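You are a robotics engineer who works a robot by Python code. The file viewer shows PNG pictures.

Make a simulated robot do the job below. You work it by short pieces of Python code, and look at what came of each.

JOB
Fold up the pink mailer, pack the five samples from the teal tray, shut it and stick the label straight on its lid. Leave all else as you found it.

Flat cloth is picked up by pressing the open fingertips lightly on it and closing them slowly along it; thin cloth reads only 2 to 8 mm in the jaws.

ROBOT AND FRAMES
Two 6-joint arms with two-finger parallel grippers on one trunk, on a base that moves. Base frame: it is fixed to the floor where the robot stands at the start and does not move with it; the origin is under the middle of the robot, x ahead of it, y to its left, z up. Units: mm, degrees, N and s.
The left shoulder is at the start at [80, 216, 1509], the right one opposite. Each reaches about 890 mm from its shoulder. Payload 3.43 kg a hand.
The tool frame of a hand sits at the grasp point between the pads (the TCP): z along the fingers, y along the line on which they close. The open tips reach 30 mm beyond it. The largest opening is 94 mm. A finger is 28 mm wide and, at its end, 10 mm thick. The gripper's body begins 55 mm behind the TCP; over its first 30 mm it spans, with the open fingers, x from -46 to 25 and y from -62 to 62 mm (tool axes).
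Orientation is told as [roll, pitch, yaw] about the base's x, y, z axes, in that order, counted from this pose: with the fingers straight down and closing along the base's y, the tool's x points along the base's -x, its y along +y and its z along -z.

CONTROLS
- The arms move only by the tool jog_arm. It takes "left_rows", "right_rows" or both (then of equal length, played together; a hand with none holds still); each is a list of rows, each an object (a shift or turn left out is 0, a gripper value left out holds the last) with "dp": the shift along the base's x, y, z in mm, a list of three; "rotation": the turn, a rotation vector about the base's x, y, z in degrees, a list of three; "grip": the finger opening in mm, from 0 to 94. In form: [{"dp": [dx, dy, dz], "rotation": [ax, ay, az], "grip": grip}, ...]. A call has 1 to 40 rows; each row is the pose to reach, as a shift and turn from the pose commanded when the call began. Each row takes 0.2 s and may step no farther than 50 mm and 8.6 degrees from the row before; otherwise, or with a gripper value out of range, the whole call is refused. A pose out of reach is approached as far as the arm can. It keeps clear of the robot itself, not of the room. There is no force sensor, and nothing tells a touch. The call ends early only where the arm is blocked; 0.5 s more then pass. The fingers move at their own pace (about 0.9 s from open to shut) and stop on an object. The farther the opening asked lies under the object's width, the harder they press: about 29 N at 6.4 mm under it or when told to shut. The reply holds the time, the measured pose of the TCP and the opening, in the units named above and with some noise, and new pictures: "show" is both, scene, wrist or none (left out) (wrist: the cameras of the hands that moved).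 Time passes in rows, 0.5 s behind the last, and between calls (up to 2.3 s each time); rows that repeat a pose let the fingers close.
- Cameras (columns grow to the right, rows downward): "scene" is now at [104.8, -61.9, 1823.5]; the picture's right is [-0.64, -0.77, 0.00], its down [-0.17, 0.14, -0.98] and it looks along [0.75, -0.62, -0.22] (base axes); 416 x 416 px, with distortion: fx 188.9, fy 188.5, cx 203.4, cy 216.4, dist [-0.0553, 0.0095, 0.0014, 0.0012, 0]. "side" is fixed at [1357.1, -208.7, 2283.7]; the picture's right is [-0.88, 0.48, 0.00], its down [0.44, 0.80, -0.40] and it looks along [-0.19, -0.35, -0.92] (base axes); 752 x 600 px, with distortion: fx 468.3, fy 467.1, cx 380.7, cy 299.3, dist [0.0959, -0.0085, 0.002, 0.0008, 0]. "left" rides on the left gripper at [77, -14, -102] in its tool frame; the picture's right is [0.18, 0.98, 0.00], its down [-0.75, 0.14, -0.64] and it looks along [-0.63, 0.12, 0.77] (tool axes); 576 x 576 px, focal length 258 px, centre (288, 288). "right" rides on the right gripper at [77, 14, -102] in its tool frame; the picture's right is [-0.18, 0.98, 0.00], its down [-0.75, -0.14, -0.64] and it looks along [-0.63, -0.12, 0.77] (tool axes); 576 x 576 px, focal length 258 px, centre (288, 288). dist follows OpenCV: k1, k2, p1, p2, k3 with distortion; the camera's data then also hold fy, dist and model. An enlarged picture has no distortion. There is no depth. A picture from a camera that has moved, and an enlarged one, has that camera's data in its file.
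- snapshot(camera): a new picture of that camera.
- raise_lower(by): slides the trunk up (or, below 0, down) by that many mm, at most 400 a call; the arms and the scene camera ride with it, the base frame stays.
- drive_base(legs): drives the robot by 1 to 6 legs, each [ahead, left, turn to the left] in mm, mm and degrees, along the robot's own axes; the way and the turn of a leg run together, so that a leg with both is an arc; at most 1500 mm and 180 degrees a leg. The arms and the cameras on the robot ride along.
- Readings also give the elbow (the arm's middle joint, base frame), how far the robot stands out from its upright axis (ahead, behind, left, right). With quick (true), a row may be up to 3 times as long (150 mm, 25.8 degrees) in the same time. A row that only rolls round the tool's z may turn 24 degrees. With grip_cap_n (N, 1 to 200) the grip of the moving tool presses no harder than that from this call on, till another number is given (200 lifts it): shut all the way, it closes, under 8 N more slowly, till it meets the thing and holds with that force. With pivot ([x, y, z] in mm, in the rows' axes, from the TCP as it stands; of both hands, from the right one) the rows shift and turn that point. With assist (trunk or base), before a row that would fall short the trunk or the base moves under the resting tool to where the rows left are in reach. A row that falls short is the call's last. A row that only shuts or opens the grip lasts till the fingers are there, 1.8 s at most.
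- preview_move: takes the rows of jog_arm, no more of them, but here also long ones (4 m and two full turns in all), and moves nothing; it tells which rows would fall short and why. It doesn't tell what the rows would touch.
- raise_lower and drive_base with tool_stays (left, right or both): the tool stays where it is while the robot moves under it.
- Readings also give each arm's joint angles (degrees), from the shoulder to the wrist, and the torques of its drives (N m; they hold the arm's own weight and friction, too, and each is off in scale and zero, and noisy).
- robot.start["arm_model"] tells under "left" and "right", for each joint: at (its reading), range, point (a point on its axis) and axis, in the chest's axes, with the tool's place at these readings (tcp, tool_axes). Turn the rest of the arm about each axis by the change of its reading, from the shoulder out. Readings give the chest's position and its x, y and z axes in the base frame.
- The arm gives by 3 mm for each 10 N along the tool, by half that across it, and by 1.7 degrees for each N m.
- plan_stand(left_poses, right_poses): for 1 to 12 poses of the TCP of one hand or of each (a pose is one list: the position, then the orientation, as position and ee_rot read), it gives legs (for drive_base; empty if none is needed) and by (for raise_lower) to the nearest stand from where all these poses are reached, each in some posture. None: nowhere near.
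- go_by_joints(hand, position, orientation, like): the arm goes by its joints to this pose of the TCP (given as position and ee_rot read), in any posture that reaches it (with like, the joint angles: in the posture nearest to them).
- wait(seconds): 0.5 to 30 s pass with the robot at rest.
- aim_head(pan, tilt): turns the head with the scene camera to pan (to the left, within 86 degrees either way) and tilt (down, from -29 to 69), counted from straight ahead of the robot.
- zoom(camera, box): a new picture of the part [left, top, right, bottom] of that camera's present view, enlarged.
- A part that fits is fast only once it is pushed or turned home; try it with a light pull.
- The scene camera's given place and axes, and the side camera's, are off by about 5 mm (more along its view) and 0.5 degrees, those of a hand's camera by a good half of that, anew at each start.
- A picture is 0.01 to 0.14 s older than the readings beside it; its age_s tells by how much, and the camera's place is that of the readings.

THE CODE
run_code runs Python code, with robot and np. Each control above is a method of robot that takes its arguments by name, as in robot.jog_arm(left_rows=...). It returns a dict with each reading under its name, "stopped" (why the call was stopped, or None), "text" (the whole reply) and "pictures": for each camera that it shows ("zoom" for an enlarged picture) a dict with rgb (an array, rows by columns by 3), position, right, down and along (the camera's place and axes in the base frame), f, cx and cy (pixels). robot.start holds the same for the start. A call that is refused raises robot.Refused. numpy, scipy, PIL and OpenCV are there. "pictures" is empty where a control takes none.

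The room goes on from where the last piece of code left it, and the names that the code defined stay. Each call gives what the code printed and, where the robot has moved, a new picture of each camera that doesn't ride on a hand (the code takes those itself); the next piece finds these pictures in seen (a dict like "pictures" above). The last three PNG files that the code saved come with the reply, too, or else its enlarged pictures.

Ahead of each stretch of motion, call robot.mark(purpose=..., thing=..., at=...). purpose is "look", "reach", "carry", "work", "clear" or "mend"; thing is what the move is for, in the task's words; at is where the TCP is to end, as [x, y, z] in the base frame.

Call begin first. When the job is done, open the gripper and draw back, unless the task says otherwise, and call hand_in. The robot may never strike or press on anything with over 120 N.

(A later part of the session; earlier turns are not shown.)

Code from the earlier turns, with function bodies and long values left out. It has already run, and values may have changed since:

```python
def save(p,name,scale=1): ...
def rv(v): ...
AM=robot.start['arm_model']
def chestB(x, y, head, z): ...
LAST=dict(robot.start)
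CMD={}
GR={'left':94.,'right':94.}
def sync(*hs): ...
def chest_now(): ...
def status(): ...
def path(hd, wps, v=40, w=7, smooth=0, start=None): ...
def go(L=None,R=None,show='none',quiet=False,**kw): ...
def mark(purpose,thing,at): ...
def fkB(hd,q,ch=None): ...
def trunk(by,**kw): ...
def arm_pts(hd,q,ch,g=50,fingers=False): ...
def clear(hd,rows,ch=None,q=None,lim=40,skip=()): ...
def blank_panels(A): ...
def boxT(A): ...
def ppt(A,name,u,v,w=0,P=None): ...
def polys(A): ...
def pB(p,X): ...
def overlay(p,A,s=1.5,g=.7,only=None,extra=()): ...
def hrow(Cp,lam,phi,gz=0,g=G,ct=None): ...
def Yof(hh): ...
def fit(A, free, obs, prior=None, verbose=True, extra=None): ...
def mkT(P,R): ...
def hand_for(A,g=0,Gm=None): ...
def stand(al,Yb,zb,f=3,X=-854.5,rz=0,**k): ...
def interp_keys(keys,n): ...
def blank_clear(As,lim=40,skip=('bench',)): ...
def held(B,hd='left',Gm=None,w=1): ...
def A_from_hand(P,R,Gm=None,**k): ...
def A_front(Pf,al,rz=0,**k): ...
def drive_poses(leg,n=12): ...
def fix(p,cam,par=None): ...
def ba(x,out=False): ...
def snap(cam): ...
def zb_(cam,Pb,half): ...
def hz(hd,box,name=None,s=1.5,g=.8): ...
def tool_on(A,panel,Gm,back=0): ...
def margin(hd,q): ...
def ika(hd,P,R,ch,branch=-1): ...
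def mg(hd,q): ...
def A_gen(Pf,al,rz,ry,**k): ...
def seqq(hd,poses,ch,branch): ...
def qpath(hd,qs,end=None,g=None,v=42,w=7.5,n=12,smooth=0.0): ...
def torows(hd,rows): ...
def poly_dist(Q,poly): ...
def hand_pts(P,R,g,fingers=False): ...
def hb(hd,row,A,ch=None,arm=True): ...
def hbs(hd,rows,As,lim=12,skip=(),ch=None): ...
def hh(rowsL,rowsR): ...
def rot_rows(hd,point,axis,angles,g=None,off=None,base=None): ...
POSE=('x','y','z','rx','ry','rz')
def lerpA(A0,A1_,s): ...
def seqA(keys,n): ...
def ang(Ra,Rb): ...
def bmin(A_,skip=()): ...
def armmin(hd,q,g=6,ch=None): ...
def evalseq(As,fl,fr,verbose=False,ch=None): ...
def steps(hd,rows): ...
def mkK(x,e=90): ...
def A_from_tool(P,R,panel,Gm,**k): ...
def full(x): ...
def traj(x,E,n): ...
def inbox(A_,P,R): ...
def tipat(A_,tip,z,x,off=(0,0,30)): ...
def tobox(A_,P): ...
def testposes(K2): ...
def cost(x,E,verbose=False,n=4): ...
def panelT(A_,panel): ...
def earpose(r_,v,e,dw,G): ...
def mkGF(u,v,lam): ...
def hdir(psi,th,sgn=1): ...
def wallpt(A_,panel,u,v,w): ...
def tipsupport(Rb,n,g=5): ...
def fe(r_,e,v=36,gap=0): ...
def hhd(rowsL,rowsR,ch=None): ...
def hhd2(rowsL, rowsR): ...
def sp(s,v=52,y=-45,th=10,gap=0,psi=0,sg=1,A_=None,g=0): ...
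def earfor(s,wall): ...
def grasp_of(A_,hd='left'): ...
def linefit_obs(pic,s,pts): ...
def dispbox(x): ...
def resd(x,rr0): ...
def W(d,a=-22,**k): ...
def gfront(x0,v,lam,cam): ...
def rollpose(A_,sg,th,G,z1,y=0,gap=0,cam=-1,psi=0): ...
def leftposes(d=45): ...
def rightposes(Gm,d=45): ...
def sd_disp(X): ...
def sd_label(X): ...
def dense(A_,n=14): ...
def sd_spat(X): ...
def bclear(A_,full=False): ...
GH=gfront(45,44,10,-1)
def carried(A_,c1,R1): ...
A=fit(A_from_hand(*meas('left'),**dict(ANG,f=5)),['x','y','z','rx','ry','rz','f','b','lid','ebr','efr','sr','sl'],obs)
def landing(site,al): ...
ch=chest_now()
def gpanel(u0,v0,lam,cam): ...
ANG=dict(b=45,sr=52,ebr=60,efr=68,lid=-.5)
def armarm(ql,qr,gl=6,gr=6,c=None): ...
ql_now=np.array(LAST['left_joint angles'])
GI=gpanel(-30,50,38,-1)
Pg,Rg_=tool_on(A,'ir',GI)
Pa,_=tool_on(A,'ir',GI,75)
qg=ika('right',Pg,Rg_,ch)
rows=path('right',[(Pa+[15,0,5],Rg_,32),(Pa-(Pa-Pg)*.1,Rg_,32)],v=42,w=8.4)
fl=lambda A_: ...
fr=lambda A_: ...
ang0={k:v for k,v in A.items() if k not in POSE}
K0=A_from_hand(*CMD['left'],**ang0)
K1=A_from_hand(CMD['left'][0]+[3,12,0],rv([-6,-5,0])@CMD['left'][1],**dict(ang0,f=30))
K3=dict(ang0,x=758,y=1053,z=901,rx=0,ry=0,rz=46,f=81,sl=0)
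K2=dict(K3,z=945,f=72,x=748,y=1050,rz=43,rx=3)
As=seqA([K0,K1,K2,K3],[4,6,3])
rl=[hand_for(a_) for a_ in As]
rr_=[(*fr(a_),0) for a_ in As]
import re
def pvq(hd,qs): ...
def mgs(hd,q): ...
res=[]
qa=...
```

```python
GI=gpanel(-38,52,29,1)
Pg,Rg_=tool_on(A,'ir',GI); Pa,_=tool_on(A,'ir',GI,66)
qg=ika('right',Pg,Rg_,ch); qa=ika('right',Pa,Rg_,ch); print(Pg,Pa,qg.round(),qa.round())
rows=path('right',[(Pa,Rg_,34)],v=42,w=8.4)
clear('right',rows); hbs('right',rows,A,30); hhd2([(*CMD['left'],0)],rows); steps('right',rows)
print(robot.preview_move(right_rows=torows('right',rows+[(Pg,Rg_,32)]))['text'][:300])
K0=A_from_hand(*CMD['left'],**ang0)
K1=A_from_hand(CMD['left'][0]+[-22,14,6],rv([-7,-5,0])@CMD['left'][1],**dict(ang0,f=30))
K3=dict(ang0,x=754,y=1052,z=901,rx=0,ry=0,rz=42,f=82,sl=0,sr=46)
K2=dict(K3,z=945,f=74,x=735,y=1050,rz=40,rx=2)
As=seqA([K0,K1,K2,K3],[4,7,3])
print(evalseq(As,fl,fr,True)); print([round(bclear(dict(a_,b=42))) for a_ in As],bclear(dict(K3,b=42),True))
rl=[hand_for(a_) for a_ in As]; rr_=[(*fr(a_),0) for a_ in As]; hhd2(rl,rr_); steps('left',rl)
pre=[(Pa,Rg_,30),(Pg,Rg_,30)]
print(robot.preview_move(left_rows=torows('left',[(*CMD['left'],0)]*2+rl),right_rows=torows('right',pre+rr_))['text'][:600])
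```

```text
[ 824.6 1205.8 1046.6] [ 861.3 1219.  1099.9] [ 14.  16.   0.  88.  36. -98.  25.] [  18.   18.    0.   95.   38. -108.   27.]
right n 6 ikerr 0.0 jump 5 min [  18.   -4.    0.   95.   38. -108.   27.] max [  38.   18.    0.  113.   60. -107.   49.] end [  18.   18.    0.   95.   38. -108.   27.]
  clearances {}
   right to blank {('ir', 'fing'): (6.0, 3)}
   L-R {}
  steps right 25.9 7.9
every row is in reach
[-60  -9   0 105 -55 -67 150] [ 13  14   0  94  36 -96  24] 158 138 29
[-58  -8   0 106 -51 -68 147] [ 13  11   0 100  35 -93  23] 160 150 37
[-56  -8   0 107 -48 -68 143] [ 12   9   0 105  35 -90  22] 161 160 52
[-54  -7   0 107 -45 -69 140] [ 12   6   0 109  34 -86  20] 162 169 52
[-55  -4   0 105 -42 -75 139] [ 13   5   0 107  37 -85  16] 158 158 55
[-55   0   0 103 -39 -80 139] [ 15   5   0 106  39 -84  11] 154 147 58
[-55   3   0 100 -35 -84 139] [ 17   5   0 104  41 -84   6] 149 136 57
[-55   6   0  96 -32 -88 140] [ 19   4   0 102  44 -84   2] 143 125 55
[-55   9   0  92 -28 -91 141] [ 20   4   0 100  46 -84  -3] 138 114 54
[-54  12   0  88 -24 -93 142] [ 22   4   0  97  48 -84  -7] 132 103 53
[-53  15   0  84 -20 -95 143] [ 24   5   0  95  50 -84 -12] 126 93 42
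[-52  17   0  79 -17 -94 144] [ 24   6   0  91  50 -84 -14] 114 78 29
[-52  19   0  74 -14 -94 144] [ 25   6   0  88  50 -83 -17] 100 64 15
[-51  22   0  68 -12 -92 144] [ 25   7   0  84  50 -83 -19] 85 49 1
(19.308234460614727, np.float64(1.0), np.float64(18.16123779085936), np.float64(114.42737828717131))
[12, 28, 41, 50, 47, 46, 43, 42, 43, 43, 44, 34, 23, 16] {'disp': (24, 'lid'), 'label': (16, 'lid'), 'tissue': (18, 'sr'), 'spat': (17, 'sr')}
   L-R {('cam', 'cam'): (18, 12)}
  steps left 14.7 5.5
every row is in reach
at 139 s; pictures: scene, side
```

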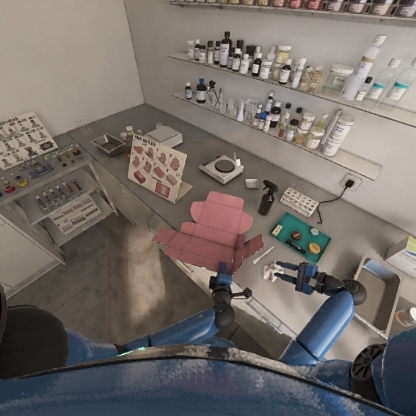

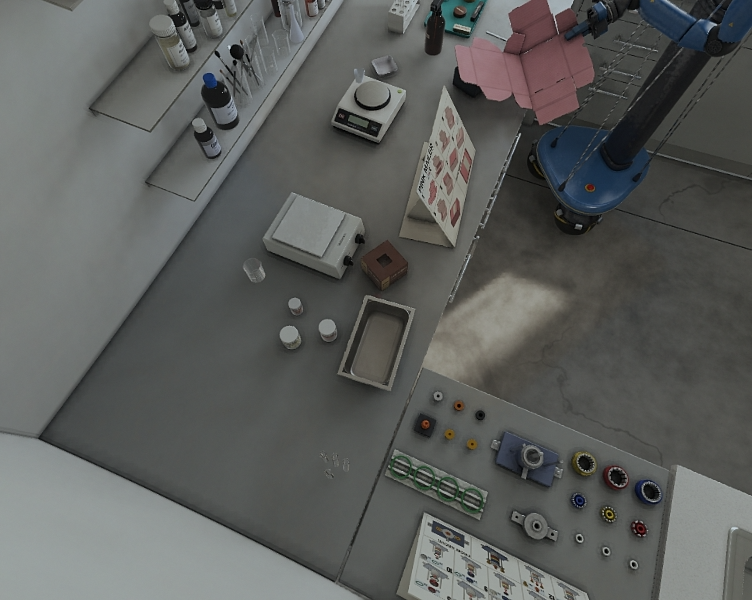

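```python
_go=go
def go(L=None,R=None,show='none',quiet=False,**kw):
    r=_go(L=L,R=R,show=show,quiet=quiet,**kw)
    bad=[l for l in r['text'].split('\n') if 'out of reach' in l or 'fall short' in l or 'blocked' in l]
    if bad:
        print('SHORT',bad); sync(*[h_ for h_,v in(('left',L),('right',R)) if v is not None]); r['stopped']=r['stopped'] or 'short'
    return r
def pv(L=None,R=None):
    n=max(len(x) for x in(L,R) if x is not None);a={}
    for hd,x in(('left',L),('right',R)):
        if x is not None: x=list(x)+[x[-1]]*(n-len(x)); idx=np.unique(np.linspace(0,n-1,min(n,40)).round().astype(int)); a[hd+'_rows']=torows(hd,[x[i] for i in idx])
    t=robot.preview_move(**a)['text']; print('  preview:',t[:350]); return 'every row' in t
Pa2,_=tool_on(A,'ir',GI,85)
rows=path('right',[(Pa2,Rg_,36),(Pa,Rg_,36,25),(Pg,Rg_,30,25)],v=42,w=8.4,smooth=.3)
hbs('right',rows,A,30); steps('right',rows)
if pv(R=rows):
    mark('mend','pink mailer: take the right side flap to lift the sagging base',Pg)
    r=go(R=rows)
    p4=snap('right'); save(overlay(p4,A,1.5),'b.png',1)
    z1=zb_('scene',[780,1130,1000],200); save(overlay(z1,A,2),'a.png',1)
```

```text
right to blank {('ir', 'fing'): (14.0, 9), ('ebr', 'fing'): (29.2, 9), ('pr', 'fing'): (26.6, 9), ('ir', 'body'): (21.9, 9), ('ir', 'cam'): (18.5, 9)}
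  steps right 24.3 7.6
  preview: every row is in reach
t 141.2 chest [1016.3  637.6 1508.1] head 38.96
left P [ 798.2  982.  1041.5] err [ 0.3 -0.3  0.2] rerr [ 0.1  0.1 -0. ] z [-0.56, 0.7, -0.45] x [0.81, 0.57, -0.12] gap 7.1 q [-62.0, -9.0, 0.0, 104.0, -58.0, -67.0, 153.0] tq [0.07, 5.22, 0.45, 7.74, -0.83, 0.38, 0.05]
right P [ 824.4 1203.3 1046.6] err [-0.3 -2.5 -0. ] rerr [-0.1  0.1  0.1] z [-0.56, -0.2, -0.81] x [0.17, -0.98, 0.13] gap 30.1 q [13.0, 16.0, 0.0, 88.0, 36.0, -98.0, 25.0] tq [0.11, 15.31, 0.44, 10.15, 0.74, 0.16, 0.1]
at 141 s; pictures: scene, side, b.png, a.png
```

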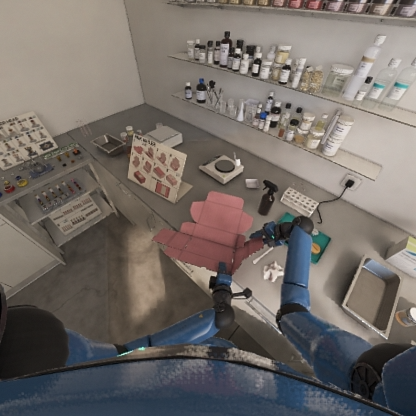

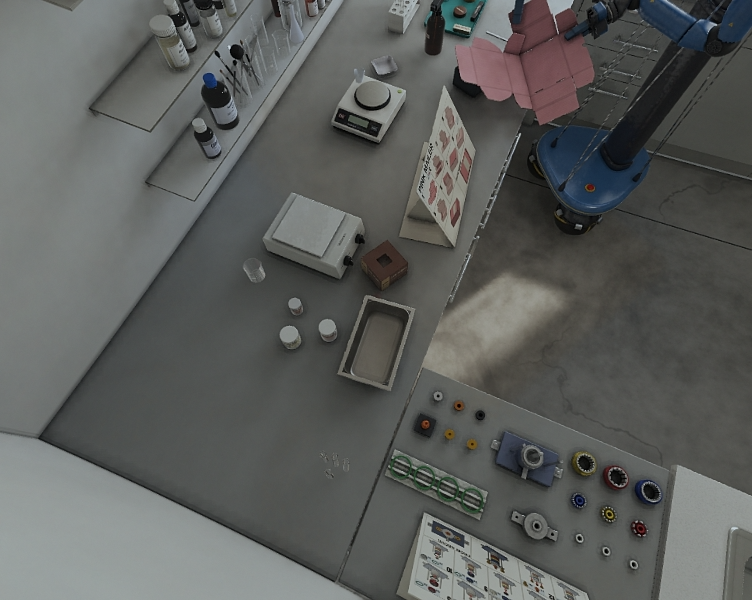

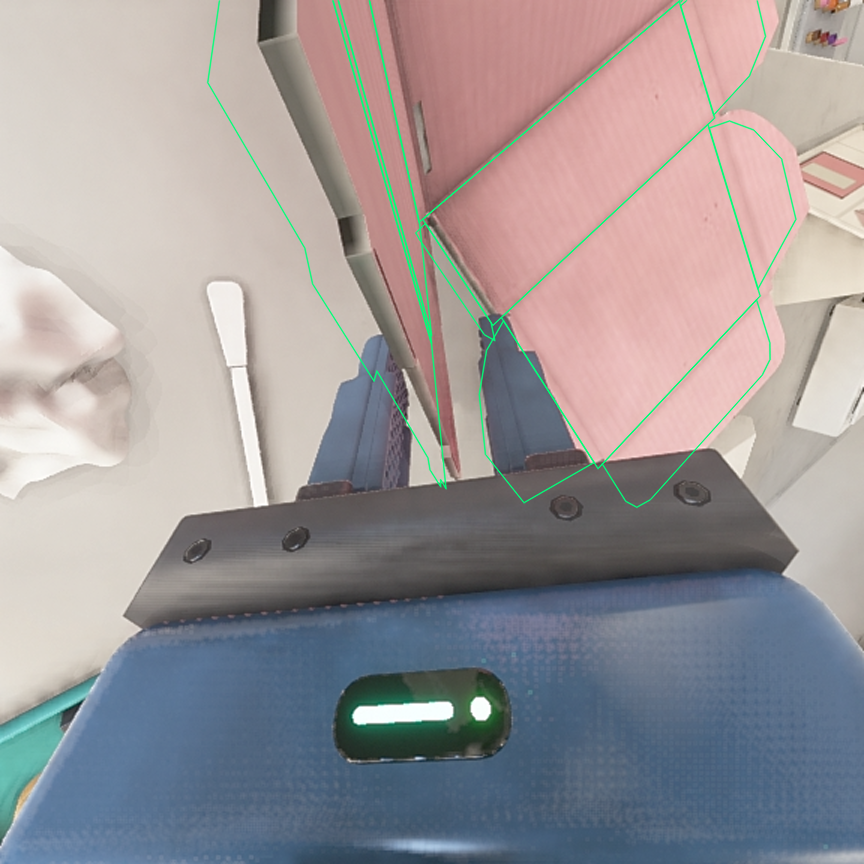

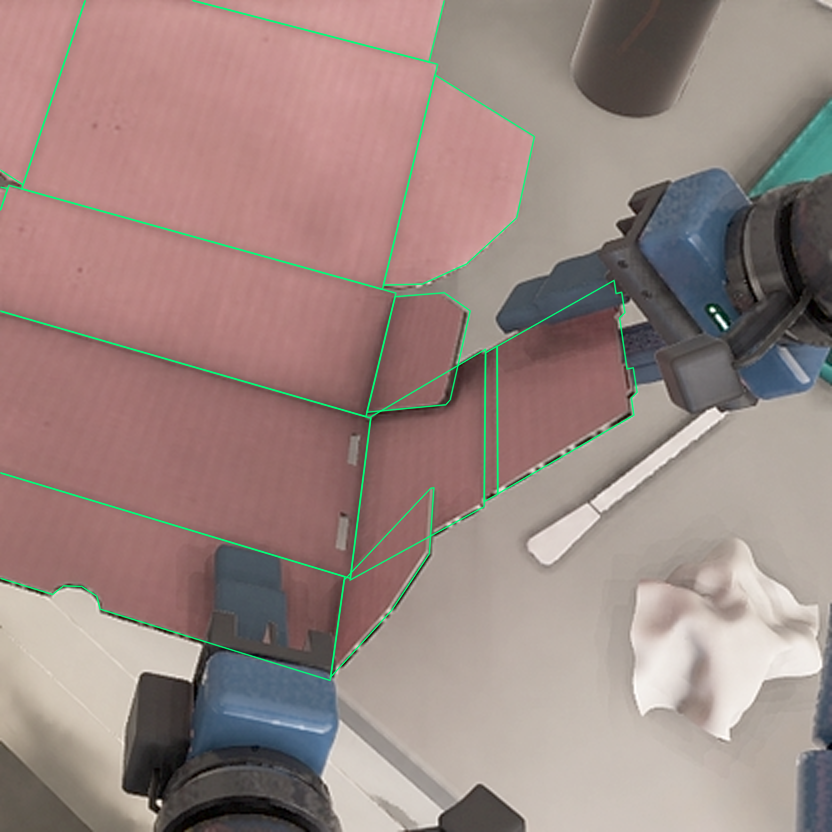

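```python
r=go(R=[(Pg,Rg_,0)],quiet=True); print(LAST['right_finger_gap'])
if 3<LAST['right_finger_gap']<10:
    mark('mend','pink mailer: level the base and set it down',rl[-1][0])
    r=go(L=rl[:11],R=rr_[:11])
    A=dict(K2)
    z1=zb_('scene',[730,1080,960],300); save(overlay(z1,A,2.4),'a.png',1)
    zs=zb_('side',[700,1120,960],240); save(overlay(zs,A,1.5),'c.png',1)
    p4=snap('right'); save(overlay(p4,A,1.5),'b.png',1)
```

```text
6.9
t 144.4 chest [1017.3  637.9 1508.1] head 38.96
left P [ 844.8 1029.8  986.4] err [2.3 1.7 0.1] rerr [ 0.5  0.1 -0.2] z [-0.32, 0.15, -0.94] x [0.73, 0.67, -0.14] gap 7.3 q [-53.0, 15.0, 0.0, 84.0, -20.0, -94.0, 143.0] tq [1.07, 7.8, -0.32, 5.19, -0.27, -0.96, -0.11]
right P [ 867.4 1204.9 1038.2] err [-1.4 -2.6 -2.4] rerr [ 0.2 -0.  -0.1] z [-0.79, 0.0, -0.61] x [0.29, -0.88, -0.38] gap 6.9 q [23.0, 4.0, 0.0, 95.0, 50.0, -84.0, -12.0] tq [2.52, 15.46, 0.52, 12.01, 1.25, 0.83, -0.05]
at 144 s; pictures: scene, side, a.png, c.png, b.png
```

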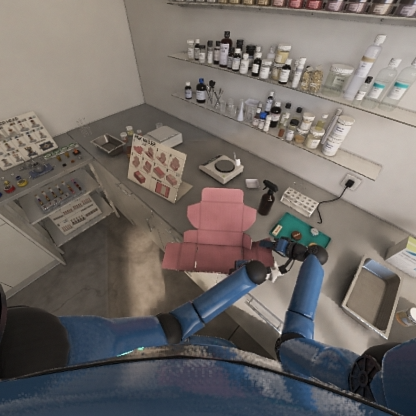

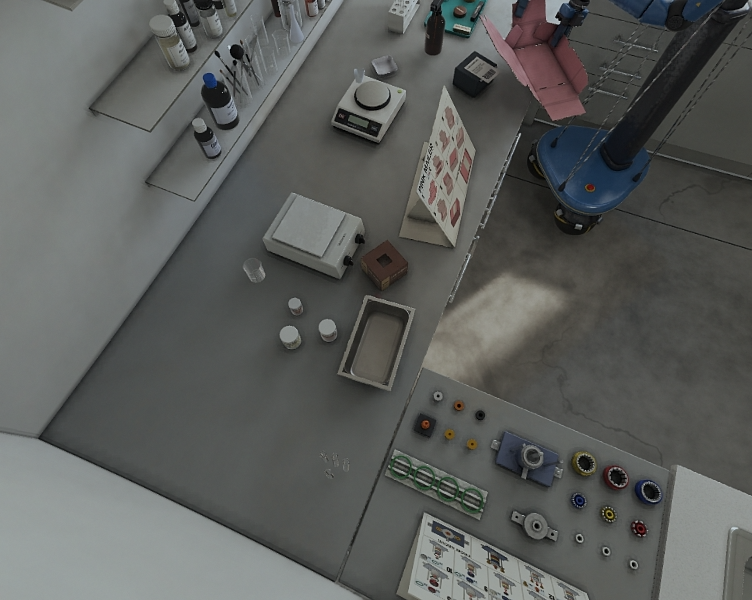

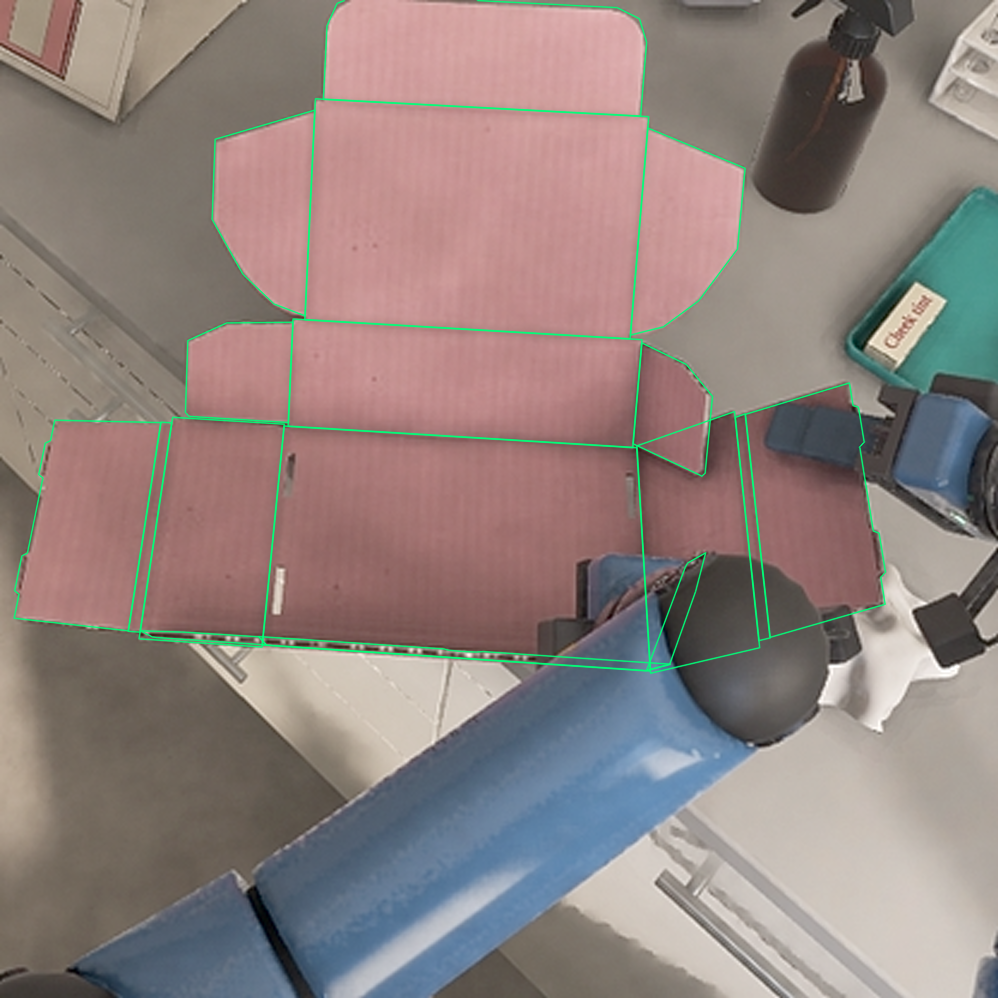

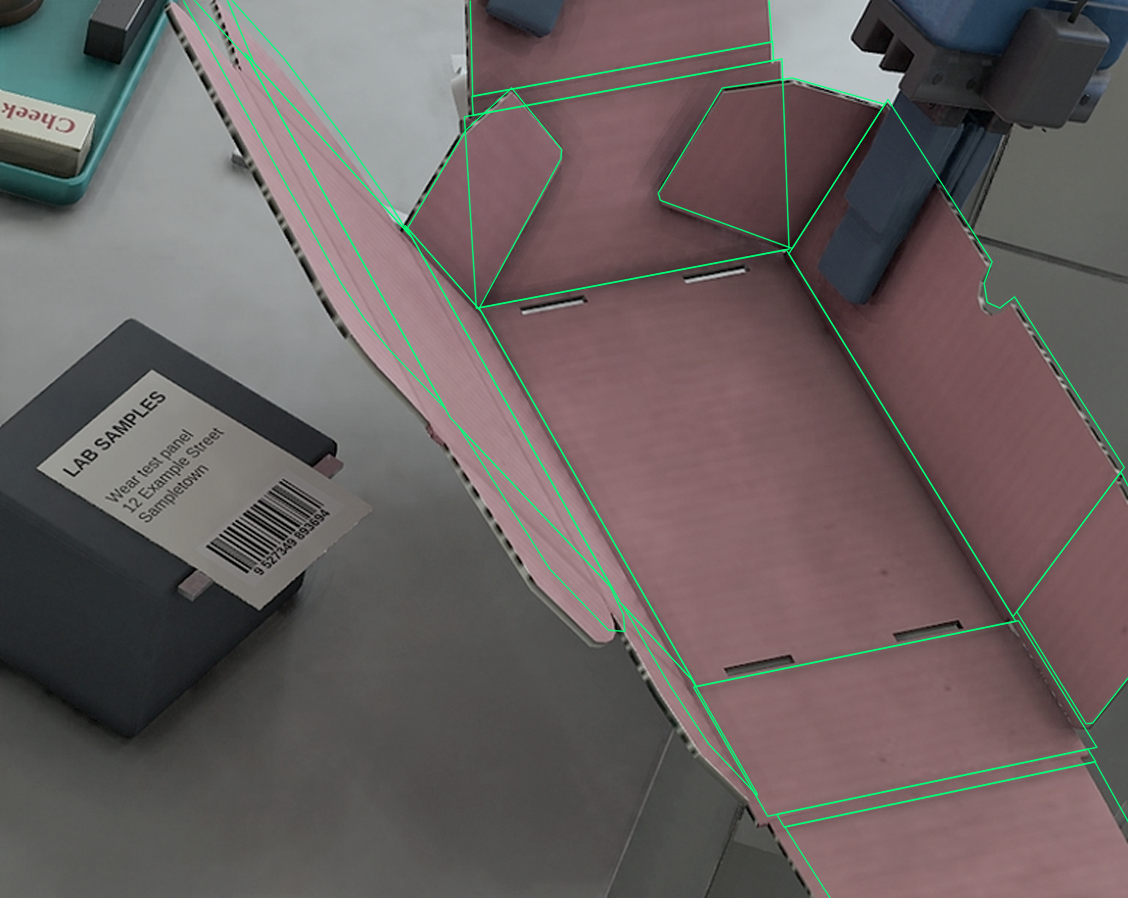

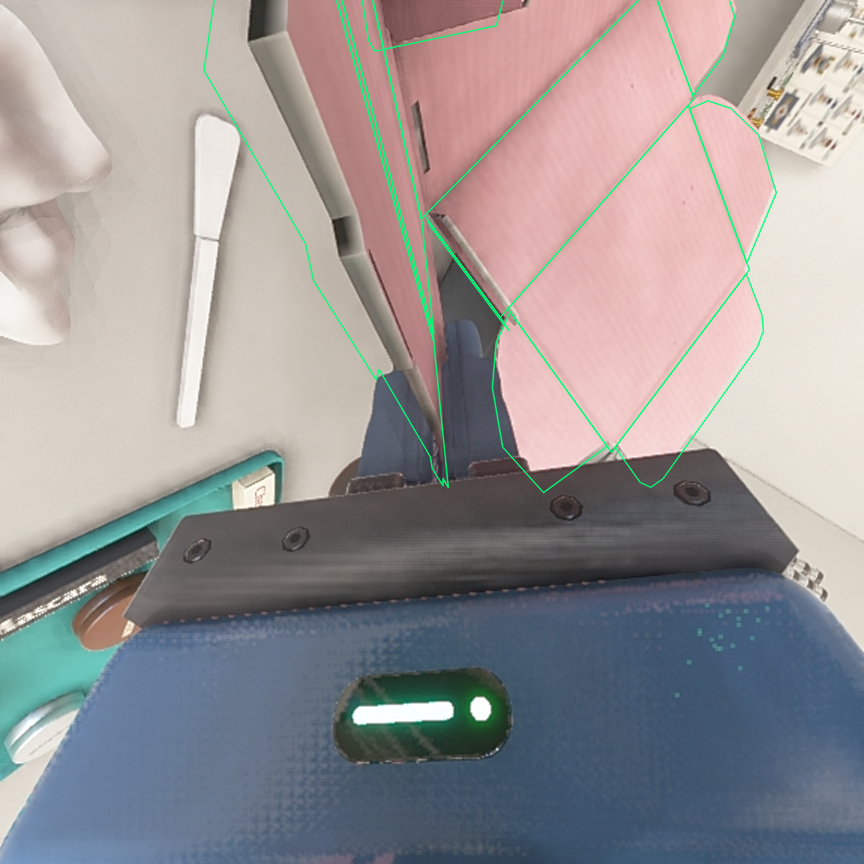

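```python
cx_,cy_=chest_now()[0][:2]
def leftposes(d=38):
    A_=W(d,f=60,b=58); out=[]
    out.append(tipat(A_,[-158,-118,22],hdir(-8,-22,-1),(0,-.3,1))); out.append(tipat(A_,[-100,-50,52],hdir(-8,-22,-1),(0,-.3,1)))
    out.append(tipat(A_,[-158,112,22],hdir(8,-22,-1),(0,-.8,1))); out.append(tipat(A_,[-100,50,52],hdir(8,-22,-1),(0,-.8,1)))
    out.append(tipat(A_,[-178,-30,-18],hdir(0,12,-1),(0,-1,0)))
    A_=W(1)
    for th,G,z1 in((0,64,54),(30,60,54),(60,52,54),(90,42,54),(90,8,20)): out.append(rollpose(A_,-1,th,G,z1)[:2])
    return out
for Z in(1460,1440,1420):
    c=chestB(cx_,cy_,38.96,Z); print(Z)
    for P,R in leftposes():
        q=ika('left',P,R,c); print('  L',None if q is None else (q.round(),round(mgs('left',q)),round(armmin('left',q,6,c)[0])))
    for P,R in rightposes(GH,38)[:3]+[tool_on(dict(K3,f=50),'front',GH),tool_on(dict(K3,f=50),'front',GH,70)]:
        q=ika('right',P,R,c); print('  R',None if q is None else (q.round(),round(mgs('right',q)),round(armmin('right',q,6,c)[0])))
```

```text
1460
  L (array([-13., -19.,   0.,  99.,  70., -52.,  76.]), 47, 134)
  L (array([-12.,  -7.,   0.,  93.,  66., -56.,  84.]), 56, 91)
  L (array([  6.,   3.,   0.,  78.,  70., -55.,  52.]), 53, 90)
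  L (array([ -7.,  -2.,   0.,  89.,  62., -46.,  66.]), 46, 77)
  L (array([  2.,   6.,   0.,  34., 121., -82., -56.]), 9, 131)
  L (array([ -1.,  -1.,   0.,  77.,  99., -58., -16.]), 52, 68)
  L (array([ -7.,   1.,   0.,  96.,  50., -61.,  28.]), 54, 97)
  L (array([-17.,  12.,   0.,  95.,  19., -84.,  51.]), 31, 122)
  L (array([ -25.,   28.,    0.,   75.,    0., -103.,   57.]), 12, 78)
  L (array([-24.,  25.,   0.,  74.,   0., -98.,  56.]), 17, 68)
  R (array([ 11.,  -0.,   0.,  98.,  32., -79.,  43.]), 36, 11)
  R (array([  -0.,   18.,    0.,   82.,    9., -105.,   61.]), 10, 66)
  R (array([  -3.,   24.,    0.,   73.,    9., -102.,   62.]), 13, 54)
  R (array([-20., -26.,   0., 117.,  -2., -51., 104.]), 40, 69)
  R (array([-21., -34.,   0., 131.,  -2., -56., 105.]), 32, 127)
1440
  L (array([-13., -20.,   0., 103.,  68., -53.,  80.]), 46, 134)
  L (array([-12.,  -7.,   0.,  97.,  63., -58.,  88.]), 57, 91)
  L (array([  6.,   2.,   0.,  83.,  67., -57.,  56.]), 57, 90)
  L (array([ -7.,  -2.,   0.,  93.,  59., -47.,  70.]), 47, 77)
  L (array([  2.,   0.,   0.,  47., 119., -78., -49.]), 22, 131)
  L (array([ -1.,  -2.,   0.,  82.,  96., -58., -11.]), 57, 68)
  L (array([ -7.,   1.,   0.,  99.,  49., -63.,  31.]), 52, 97)
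  L (array([-17.,  13.,   0.,  98.,  19., -87.,  52.]), 28, 122)
  L (array([ -25.,   28.,    0.,   78.,    0., -106.,   57.]), 9, 78)
  L (array([ -24.,   25.,    0.,   77.,    0., -102.,   56.]), 13, 68)
  R (array([ 11.,  -0.,   0., 101.,  31., -82.,  45.]), 33, 11)
  R (array([  -0.,   19.,    0.,   85.,    9., -109.,   61.]), 6, 66)
  R (array([  -3.,   24.,    0.,   77.,    9., -105.,   63.]), 10, 54)
  R (array([-20., -26.,   0., 121.,  -1., -54., 104.]), 40, 69)
  R (array([-21., -34.,   0., 135.,  -2., -60., 104.]), 25, 127)
1420
  L (array([-13., -21.,   0., 107.,  66., -55.,  84.]), 45, 134)
  L (array([-12.,  -7.,   0., 101.,  61., -59.,  92.]), 56, 91)
  L (array([  6.,   1.,   0.,  87.,  65., -58.,  60.]), 57, 90)
  L (array([ -7.,  -3.,   0.,  97.,  56., -49.,  74.]), 49, 77)
  L (array([  2.,  -3.,   0.,  56., 118., -75., -44.]), 31, 131)
  L (array([ -1.,  -2.,   0.,  86.,  94., -57.,  -7.]), 57, 68)
  L (array([ -7.,   1.,   0., 103.,  48., -66.,  34.]), 49, 97)
  L (array([-17.,  14.,   0., 100.,  19., -90.,  53.]), 25, 122)
  L (array([ -25.,   29.,    0.,   80.,    0., -109.,   57.]), 6, 78)
  L (array([ -24.,   25.,    0.,   80.,    0., -105.,   56.]), 10, 68)
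  R (array([ 11.,   0.,   0., 104.,  31., -85.,  46.]), 30, 11)
  R (array([  -0.,   19.,    0.,   88.,    9., -112.,   62.]), 3, 66)
  R (array([  -3.,   24.,    0.,   80.,    9., -109.,   64.]), 6, 54)
  R (array([-20., -26.,   0., 125.,  -1., -58., 104.]), 40, 69)
  R (array([-21., -33.,   0., 138.,  -2., -64., 104.]), 18, 127)
at 144 s; pictures: none, as the robot has not moved
```

```python
ch=chest_now(); chL=chestB(cx_,cy_,38.96,1450)
land_l=rl[11:];land_r=rr_[11:]
Pl,Rl,_=land_l[-1]; Pr,Rr_,_=land_r[-1]
# left: open, lift out, swing to the left and wait above the place of the left ears
Pw,Rw=tipat(W(38),[-235,-70,150],hdir(-8,-30,-1),(0,-.3,1)); qw=ika('left',Pw+[0,0,58],Rw,ch); print(qw.round())
outL=[(Pl,Rl,24)]+path('left',[(Pl-70*Rl[:,2],Rl,26)],v=30,start=(Pl,Rl,24))
ql1=ika('left',*outL[-1][:2],ch); print(ql1.round())
def qline(hd,qs,g0,g1,end=None,c=None,v=42,w=8,n=14):
    from scipy.interpolate import PchipInterpolator
    c=chest_now() if c is None else c; qs=[np.array(q,float) for q in qs]
    d=np.r_[0,np.cumsum([np.abs(b_-a_).max()+1e-3 for a_,b_ in zip(qs,qs[1:])])]; F=PchipInterpolator(d/d[-1],np.array(qs)) if len(qs)>2 else (lambda s:qs[0]+(qs[1]-qs[0])*s)
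    wps=[(*fkB(hd,F(s),c),g0+(g1-g0)*s) for s in np.linspace(0,1,n*len(qs))[1:]]
    if end is not None: wps[-1]=(end[0],end[1],g1)
    return path(hd,wps,v,w,start=(*fkB(hd,qs[0],c),g0))
swing=qline('left',[ql1,(ql1+qw)/2+[0,0,0,10,0,-4,0],qw],26,0,(Pw+[0,0,58],Rw))
Aland=dict(K3,f=55,sr=50)
hbs('left',outL[3:]+swing,Aland,30); clear('left',land_l+outL+swing)
# right: waits, opens, backs off along its axis
outR=[(Pr,Rr_,0)]*3+[(Pr,Rr_,26)]+path('right',[(Pr-72*Rr_[:,2],Rr_,30)],v=30,start=(Pr,Rr_,26))
Pg2,Rg2=tool_on(dict(K3,f=52),'front',GH,85); qg2=ika('right',Pg2+[0,0,58],Rg2,ch); qr1=ika('right',*outR[-1][:2],ch); print(qr1.round(),qg2.round())
swR=qline('right',[qr1,(qr1+qg2)/2+[4,-2,0,8,0,0,0],qg2],30,50,(Pg2+[0,0,58],Rg2))
hbs('right',outR[-1:]+swR,Aland,30); clear('right',land_r+outR+swR)
L_=land_l+outL+swing; R_=land_r+outR+swR; print(len(L_),len(R_)); hhd2(L_,R_); steps('left',L_); steps('right',R_); pv(L_,R_)
```

```text
[  7. -20.   0. 130.  56. -86.  97.]
[ -52.   22.    0.   80.  -12. -104.  143.]
   left to blank {('front', 'fing'): (23.8, 0)}
left n 16 ikerr 0.0 jump 9 min [ -52.  -20.    0.   68.  -17. -104.   97.] max [  7.  22.   0. 130.  56. -86. 144.] end [  7. -20.   0. 130.  56. -86.  97.]
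  clearances {}
[ 33.   6.   0.  93.  51. -94. -18.] [-20. -34.   0. 136.  -1. -63. 103.]
   right to blank {('ir', 'fing'): (-3.0, 3), ('efr', 'fing'): (26.1, 6)}
right n 20 ikerr 0.0 jump 18 min [-20. -34.   0.  84.  -1. -94. -19.] max [ 33.   7.   0. 136.  51. -63. 103.] end [-20. -34.   0. 136.  -1. -63. 103.]
  clearances {}
16 20
   L-R {('cam', 'cam'): (18, 1)}
  steps left 33.5 7.9
  steps right 32.8 7.3
  preview: every row is in reach
at 144 s; pictures: scene, side
```

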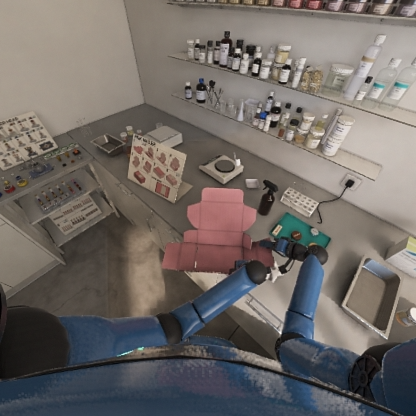

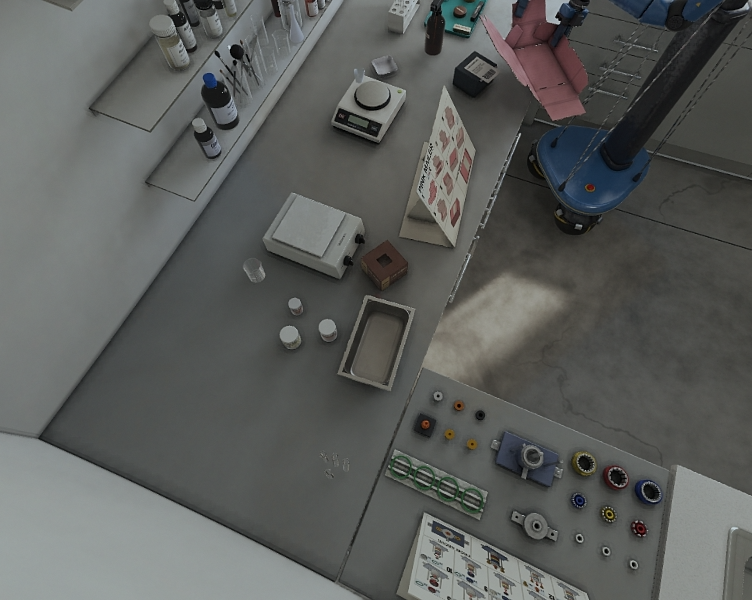

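```python
mark('carry','pink mailer: set it on the bench',land_l[-1][0])
r=go(L=land_l,R=land_r)
if not r['stopped']:
    mark('clear','pink mailer: let go of the front wall',swing[-1][0])
    r=go(L=outL+swing)
A=dict(K3,f=55)
z1=zb_('scene',[740,1080,940],280); save(overlay(z1,A,2.4),'a.png',1)
zs=zb_('side',[720,1100,940],240); save(overlay(zs,A,1.5),'c.png',1)
p3=snap('left'); save(overlay(p3,A,1.5),'b.png',1)
```

```text
t 145.4 chest [1017.3  636.2 1507.3] head 38.96
left P [ 857.7 1040.2  950.3] err [0.6 0.5 3.6] rerr [ 0.4  0.5 -0.1] z [-0.21, 0.01, -0.98] x [0.72, 0.68, -0.15] gap 7.3 q [-51.0, 22.0, 0.0, 69.0, -12.0, -92.0, 144.0] tq [0.75, 8.3, 0.19, 4.22, 0.34, -0.56, -0.1]
right P [ 879.  1214.7  994.5] err [-1.  -1.9 -0.9] rerr [ 0.2  0.5 -0. ] z [-0.78, -0.04, -0.62] x [0.33, -0.87, -0.36] gap 6.9 q [25.0, 7.0, 0.0, 84.0, 51.0, -82.0, -20.0] tq [0.62, 15.33, 0.65, 11.6, 1.04, 0.44, -0.01]
t 149.7 chest [1017.5  636.3 1507.2] head 38.96
left P [ 721.   877.2 1122.5] err [ 0.8  1.2 -1.5] rerr [-0.   0.2  0.1] z [0.39, 0.77, -0.5] x [0.5, 0.28, 0.82] gap 0.1 q [7.0, -20.0, 0.0, 129.0, 56.0, -86.0, 97.0] tq [0.51, 1.52, 0.31, 7.67, 0.65, 0.4, 0.19]
right P [ 879.7 1215.7  995.2] err [-0.3 -0.9 -0.2] rerr [0.1 0.4 0.2] z [-0.78, -0.05, -0.62] x [0.34, -0.87, -0.35] gap 6.9 q [25.0, 7.0, 0.0, 84.0, 51.0, -83.0, -20.0] tq [0.46, 12.7, 0.63, 10.3, 0.96, 0.13, 0.1]
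at 150 s; pictures: scene, side, a.png, c.png, b.png
```

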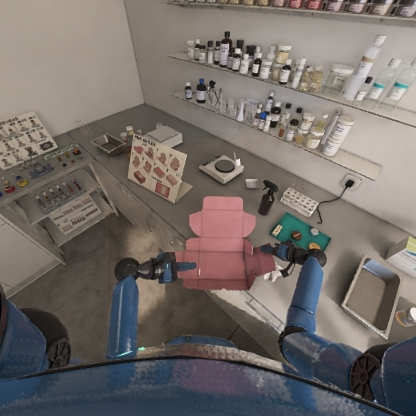

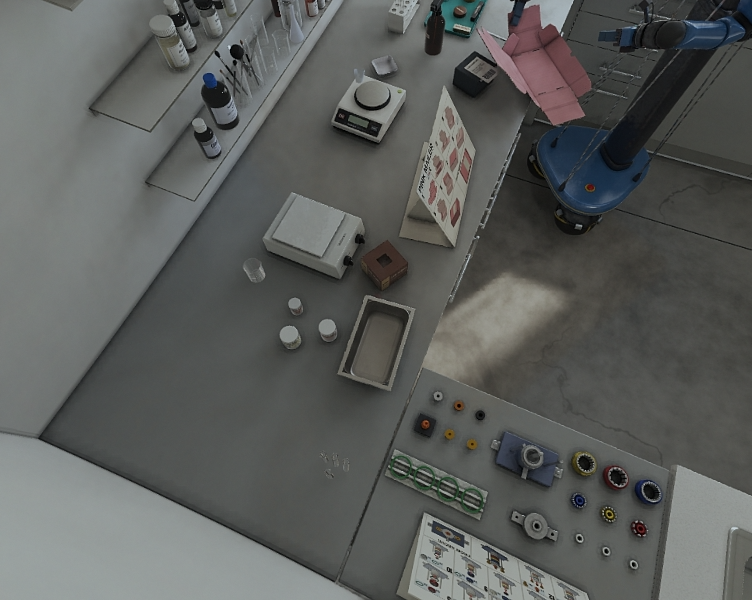

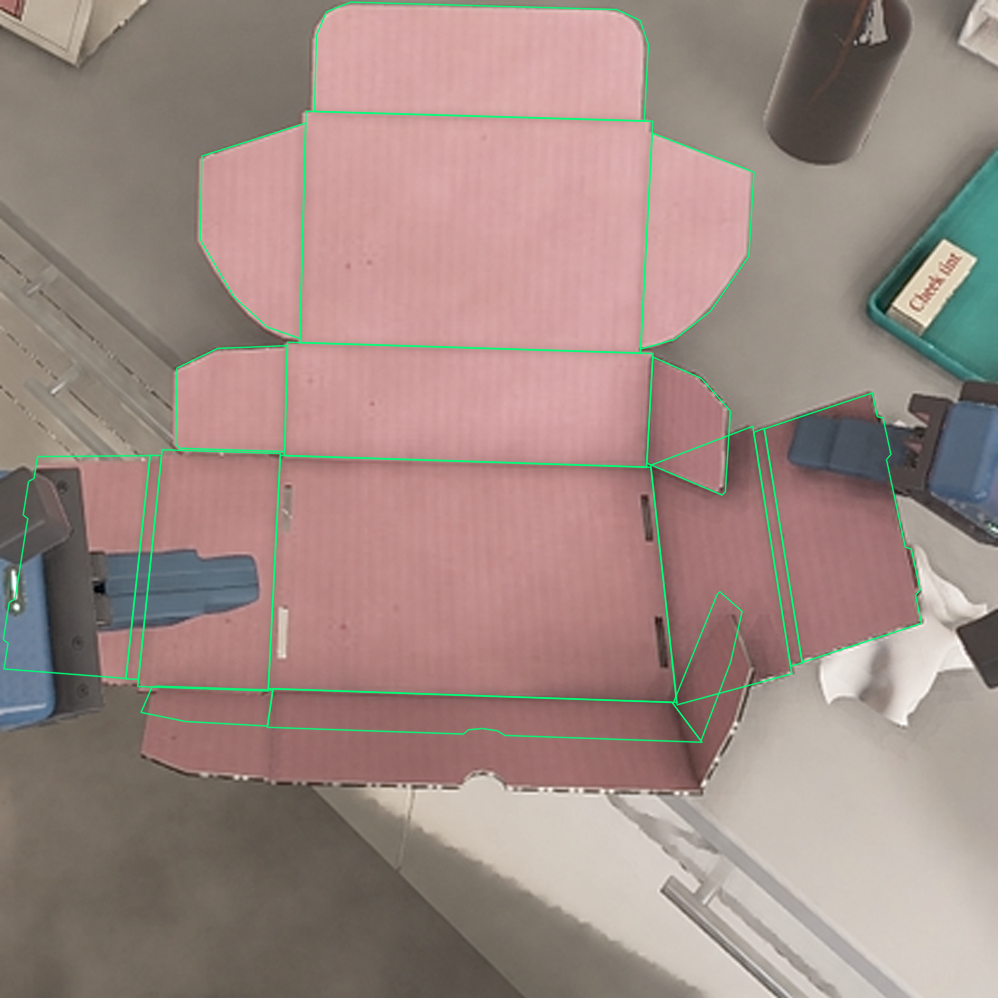

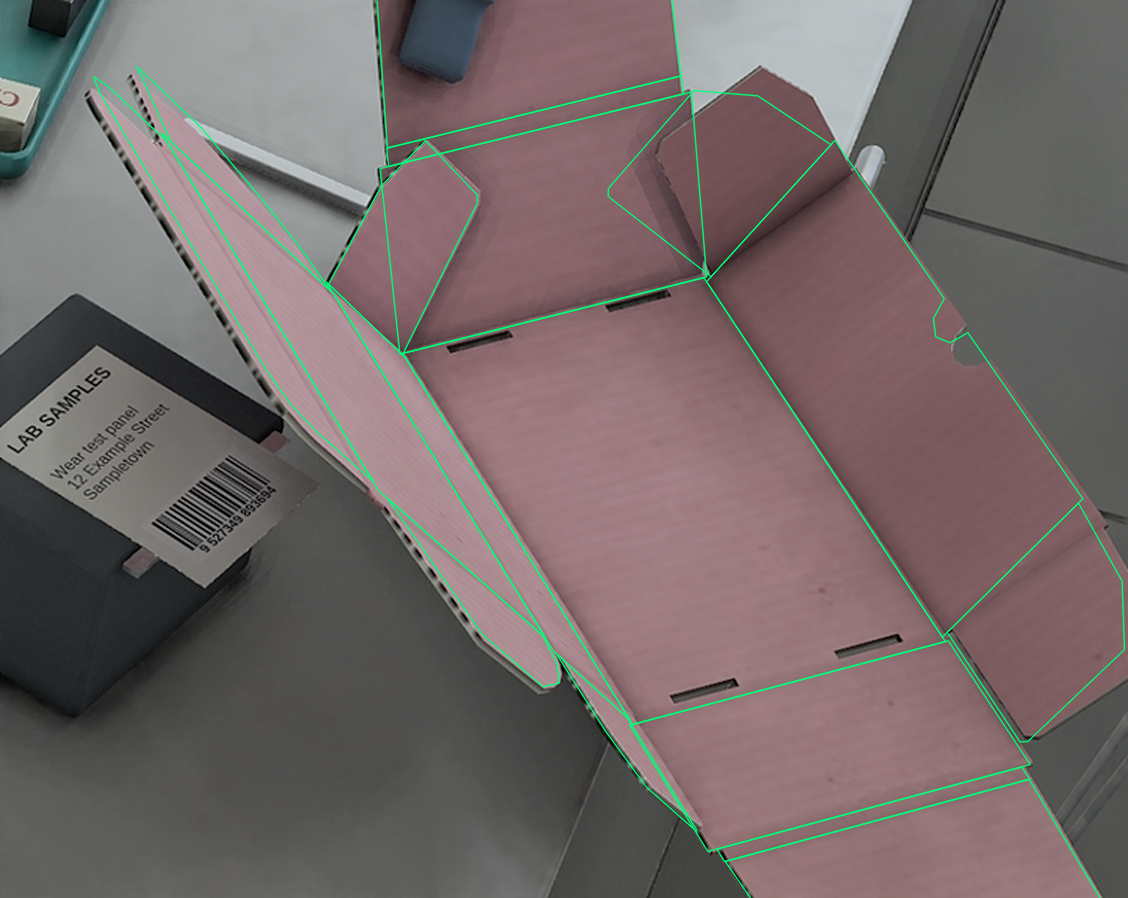

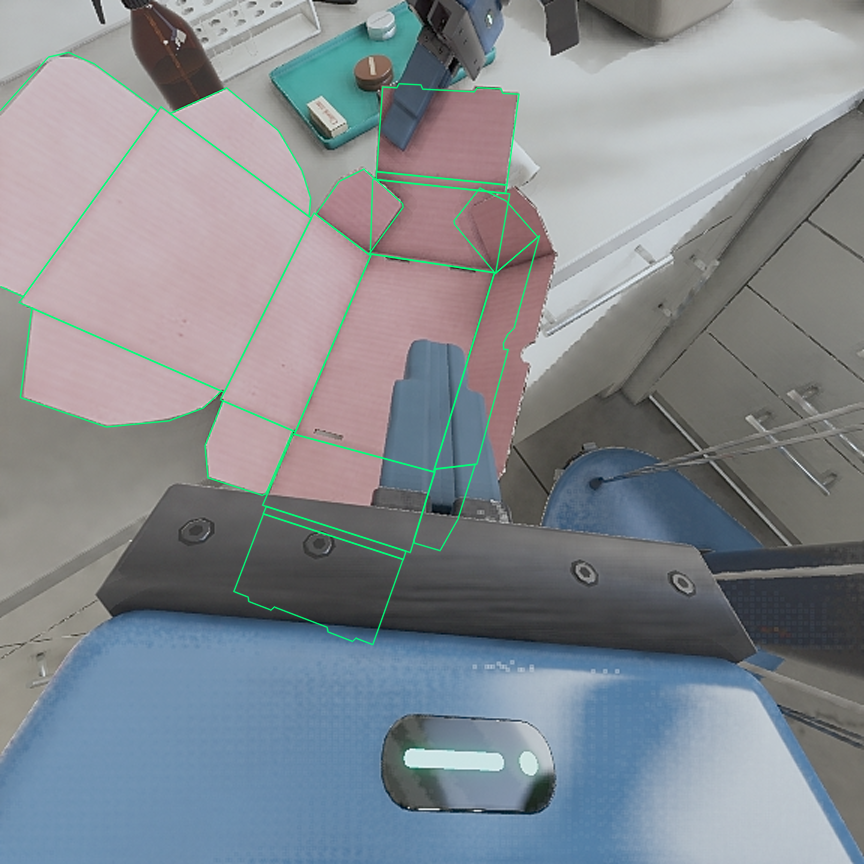

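```python
s1,s2=2.4,1.5
obs=[(z1,s1,304,113,'lid',-102.5,140),(z1,s1,651,122,'lid',102.5,140),(z1,s1,654,354,'back',110,70.6),(z1,s1,286,343,'back',-110,70.6),(z1,s1,200,157,'dl',111.5,61.3),(z1,s1,752,172,'dr',-111.5,61.3),
(z1,s1,271,690,'base',-111,-72),(z1,s1,271,783,'front',110,70.6),(z1,s1,704,794,'front',-110,70.6),(z1,s1,283,456,'base',-111,72),(z1,s1,649,466,'base',111,72),(z1,s1,141,756,'efl',-52.5,66.5),
(zs,s2,946,636,'base',-111,-72),(zs,s2,1106,527,'front',110,70.6),(zs,s2,633,721,'base',-111,72),(zs,s2,402,352,'base',111,72),(zs,s2,707,276,'base',111,-72),(zs,s2,853,172,'front',-110,70.6),(zs,s2,88,93,'tuck',-92,59),(zs,s2,761,68,'efr',52.5,66.5),(zs,s2,657,152,'efr',2.5,65.5)]
obs=[o for o in obs if o[4]!='tuck']
A=fit(dict(K3,f=32),['x','y','rz','f','b','efr'],obs)
print(bclear(A,True))
GH=gfront(45,43,10,-1)
Pg,Rg_=tool_on(A,'front',GH); Pa,_=tool_on(A,'front',GH,72)
chL=chestB(*chest_now()[0][:2],38.96,1450); ch=chest_now()
for P in(Pg,Pa): q=ika('right',P,Rg_,chL); print(q.round(),armmin('right',q,30,chL)[0])
Pr,Rr_=CMD['right']
outR=[(Pr,Rr_,26)]+path('right',[(Pr-72*Rr_[:,2],Rr_,30)],v=36,start=(Pr,Rr_,26))
qr1=ika('right',*outR[-1][:2],ch); qg2=ika('right',Pa+[0,0,57],Rg_,ch); print(qr1.round(),qg2.round())
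swR=qline('right',[qr1,(qr1+qg2)/2+[10,-6,0,16,6,0,0],qg2],30,32,(Pa+[0,0,57],Rg_))
Aland=dict(A,sr=52)
hbs('right',outR[-1:]+swR,Aland,30); clear('right',outR+swR); hhd2([(*CMD['left'],0)],outR+swR); pv(R=outR+swR); print(len(swR))
```

```text
{'x': 755.1, 'y': 1052.1, 'rz': 42.4, 'f': 31.8, 'b': 45.5, 'efr': 70.4} res [0.2 0.7 1.  0.8 0.7 0.6 1.4 1.1 1.3 0.5 0.4 1.5 0.5 0.7 0.5 1.2 1.3 1.7
 1.4 1.1]
{'disp': (32, 'lid'), 'label': (23, 'lid'), 'tissue': (17, 'sr'), 'spat': (16, 'sr')}
[-24. -32.   0. 112. -21. -23. 120.] 52.12876883660652
[-31. -43.   0. 123. -32. -26. 134.] 104.00385010152408
[ 33.   7.   0.  93.  51. -94. -17.] [-31. -43.   0. 123. -32. -26. 134.]
   right to blank {('ir', 'fing'): (-6.8, 5), ('efr', 'fing'): (15.0, 9), ('pr', 'fing'): (26.6, 8), ('front', 'fing'): (29.7, 10)}
right n 15 ikerr 0.0 jump 24 min [-31. -43.   0.  84. -32. -94. -19.] max [ 33.   8.   0. 124.  51. -26. 134.] end [-31. -43.   0. 123. -32. -26. 134.]
  clearances {}
   L-R {}
  preview: every row is in reach
12
at 150 s; pictures: scene, side
```

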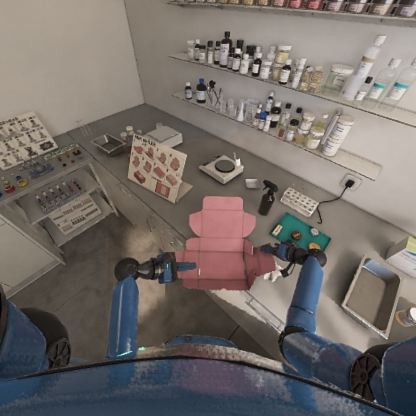

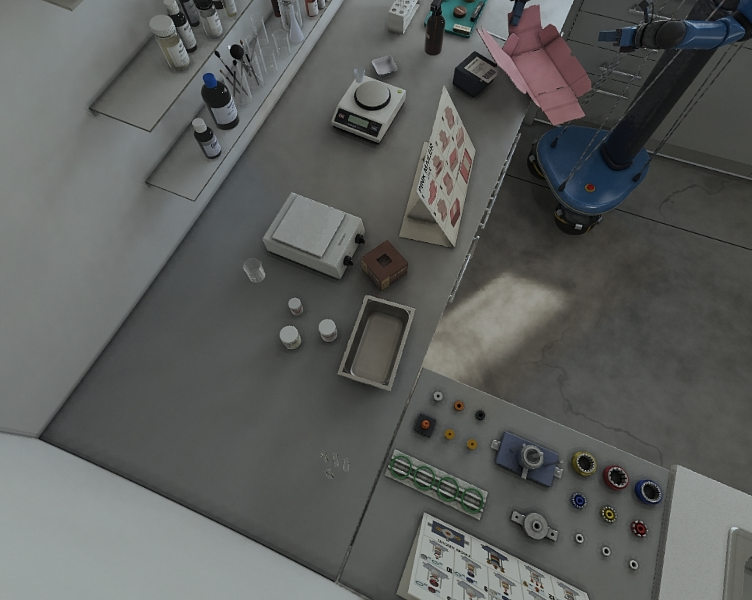

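```python
Ag=dict(A,f=39); Pg,Rg_=tool_on(Ag,'front',GH); Pa,_=tool_on(Ag,'front',GH,72)
qg2=ika('right',Pa+[0,0,57],Rg_,ch); print(qg2.round(),ika('right',Pg,Rg_,chL).round())
best=None
for d1 in(14,20,26):
  for d4 in(14,22):
    sw=qline('right',[qr1,(qr1+qg2)/2+[d1,-2,0,d4,8,0,0],qg2],30,42,(Pa+[0,0,57],Rg_))
    m=min(min(hb('right',r_,Aland,arm=False).values()) for r_ in sw); print(d1,d4,len(sw),round(m),end=' | ')
    if m>18 and (best is None or len(sw)<len(best)): best=sw
swR=best; print()
hbs('right',outR[-1:]+swR,Aland,30); clear('right',outR+swR); hhd2([(*CMD['left'],0)],outR+swR)
if pv(R=outR+swR):
    mark('reach','pink mailer: front wall',Pg)
    r=go(R=outR+swR,quiet=True)
    if not r['stopped']:
        r=trunk(-57); status()
    z1=zb_('scene',[760,1060,940],260); save(overlay(z1,Aland,2.4),'a.png',1)
    p4=snap('right'); save(overlay(p4,Aland,1.5),'b.png',1)
    zs=zb_('side',[740,1080,940],240); save(overlay(zs,Aland,1.5),'c.png',1)
```

```text
[-25. -41.   0. 128. -12. -37. 113.] [-22. -30.   0. 115.  -8. -34. 109.]
14 14 12 13 | 14 22 12 31 | 20 14 13 7 | 20 22 14 30 | 26 14 15 17 | 26 22 15 31 | 
   right to blank {('ir', 'fing'): (15.3, 0)}
right n 15 ikerr 0.0 jump 14 min [-25. -41.   0.  84. -12. -94. -19.] max [ 33.   8.   0. 133.  51. -37. 113.] end [-25. -41.   0. 128. -12. -37. 113.]
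  clearances {}
   L-R {}
  preview: every row is in reach
t 154.9 chest [1016.3  635.8 1450.4] head 38.96
left P [ 719.3  876.7 1066.4] err [-0.9  0.6 -0.6] rerr [0.1 0.1 0.1] z [0.39, 0.77, -0.5] x [0.5, 0.27, 0.82] gap 0.1 q [7.0, -20.0, 0.0, 130.0, 56.0, -86.0, 97.0] tq [0.47, 1.67, -0.02, 7.05, 0.65, 0.52, 0.11]
right P [905.5 971.1 972.8] err [-0.1 -1.5  0.1] rerr [0.2 0.2 0.3] z [-0.65, 0.45, -0.62] x [-0.63, -0.77, 0.11] gap 41.7 q [-26.0, -41.0, 0.0, 128.0, -12.0, -36.0, 114.0] tq [0.72, -2.12, 0.75, 10.7, -0.03, 1.26, 0.01]
at 155 s; pictures: scene, side, a.png, b.png, c.png
```

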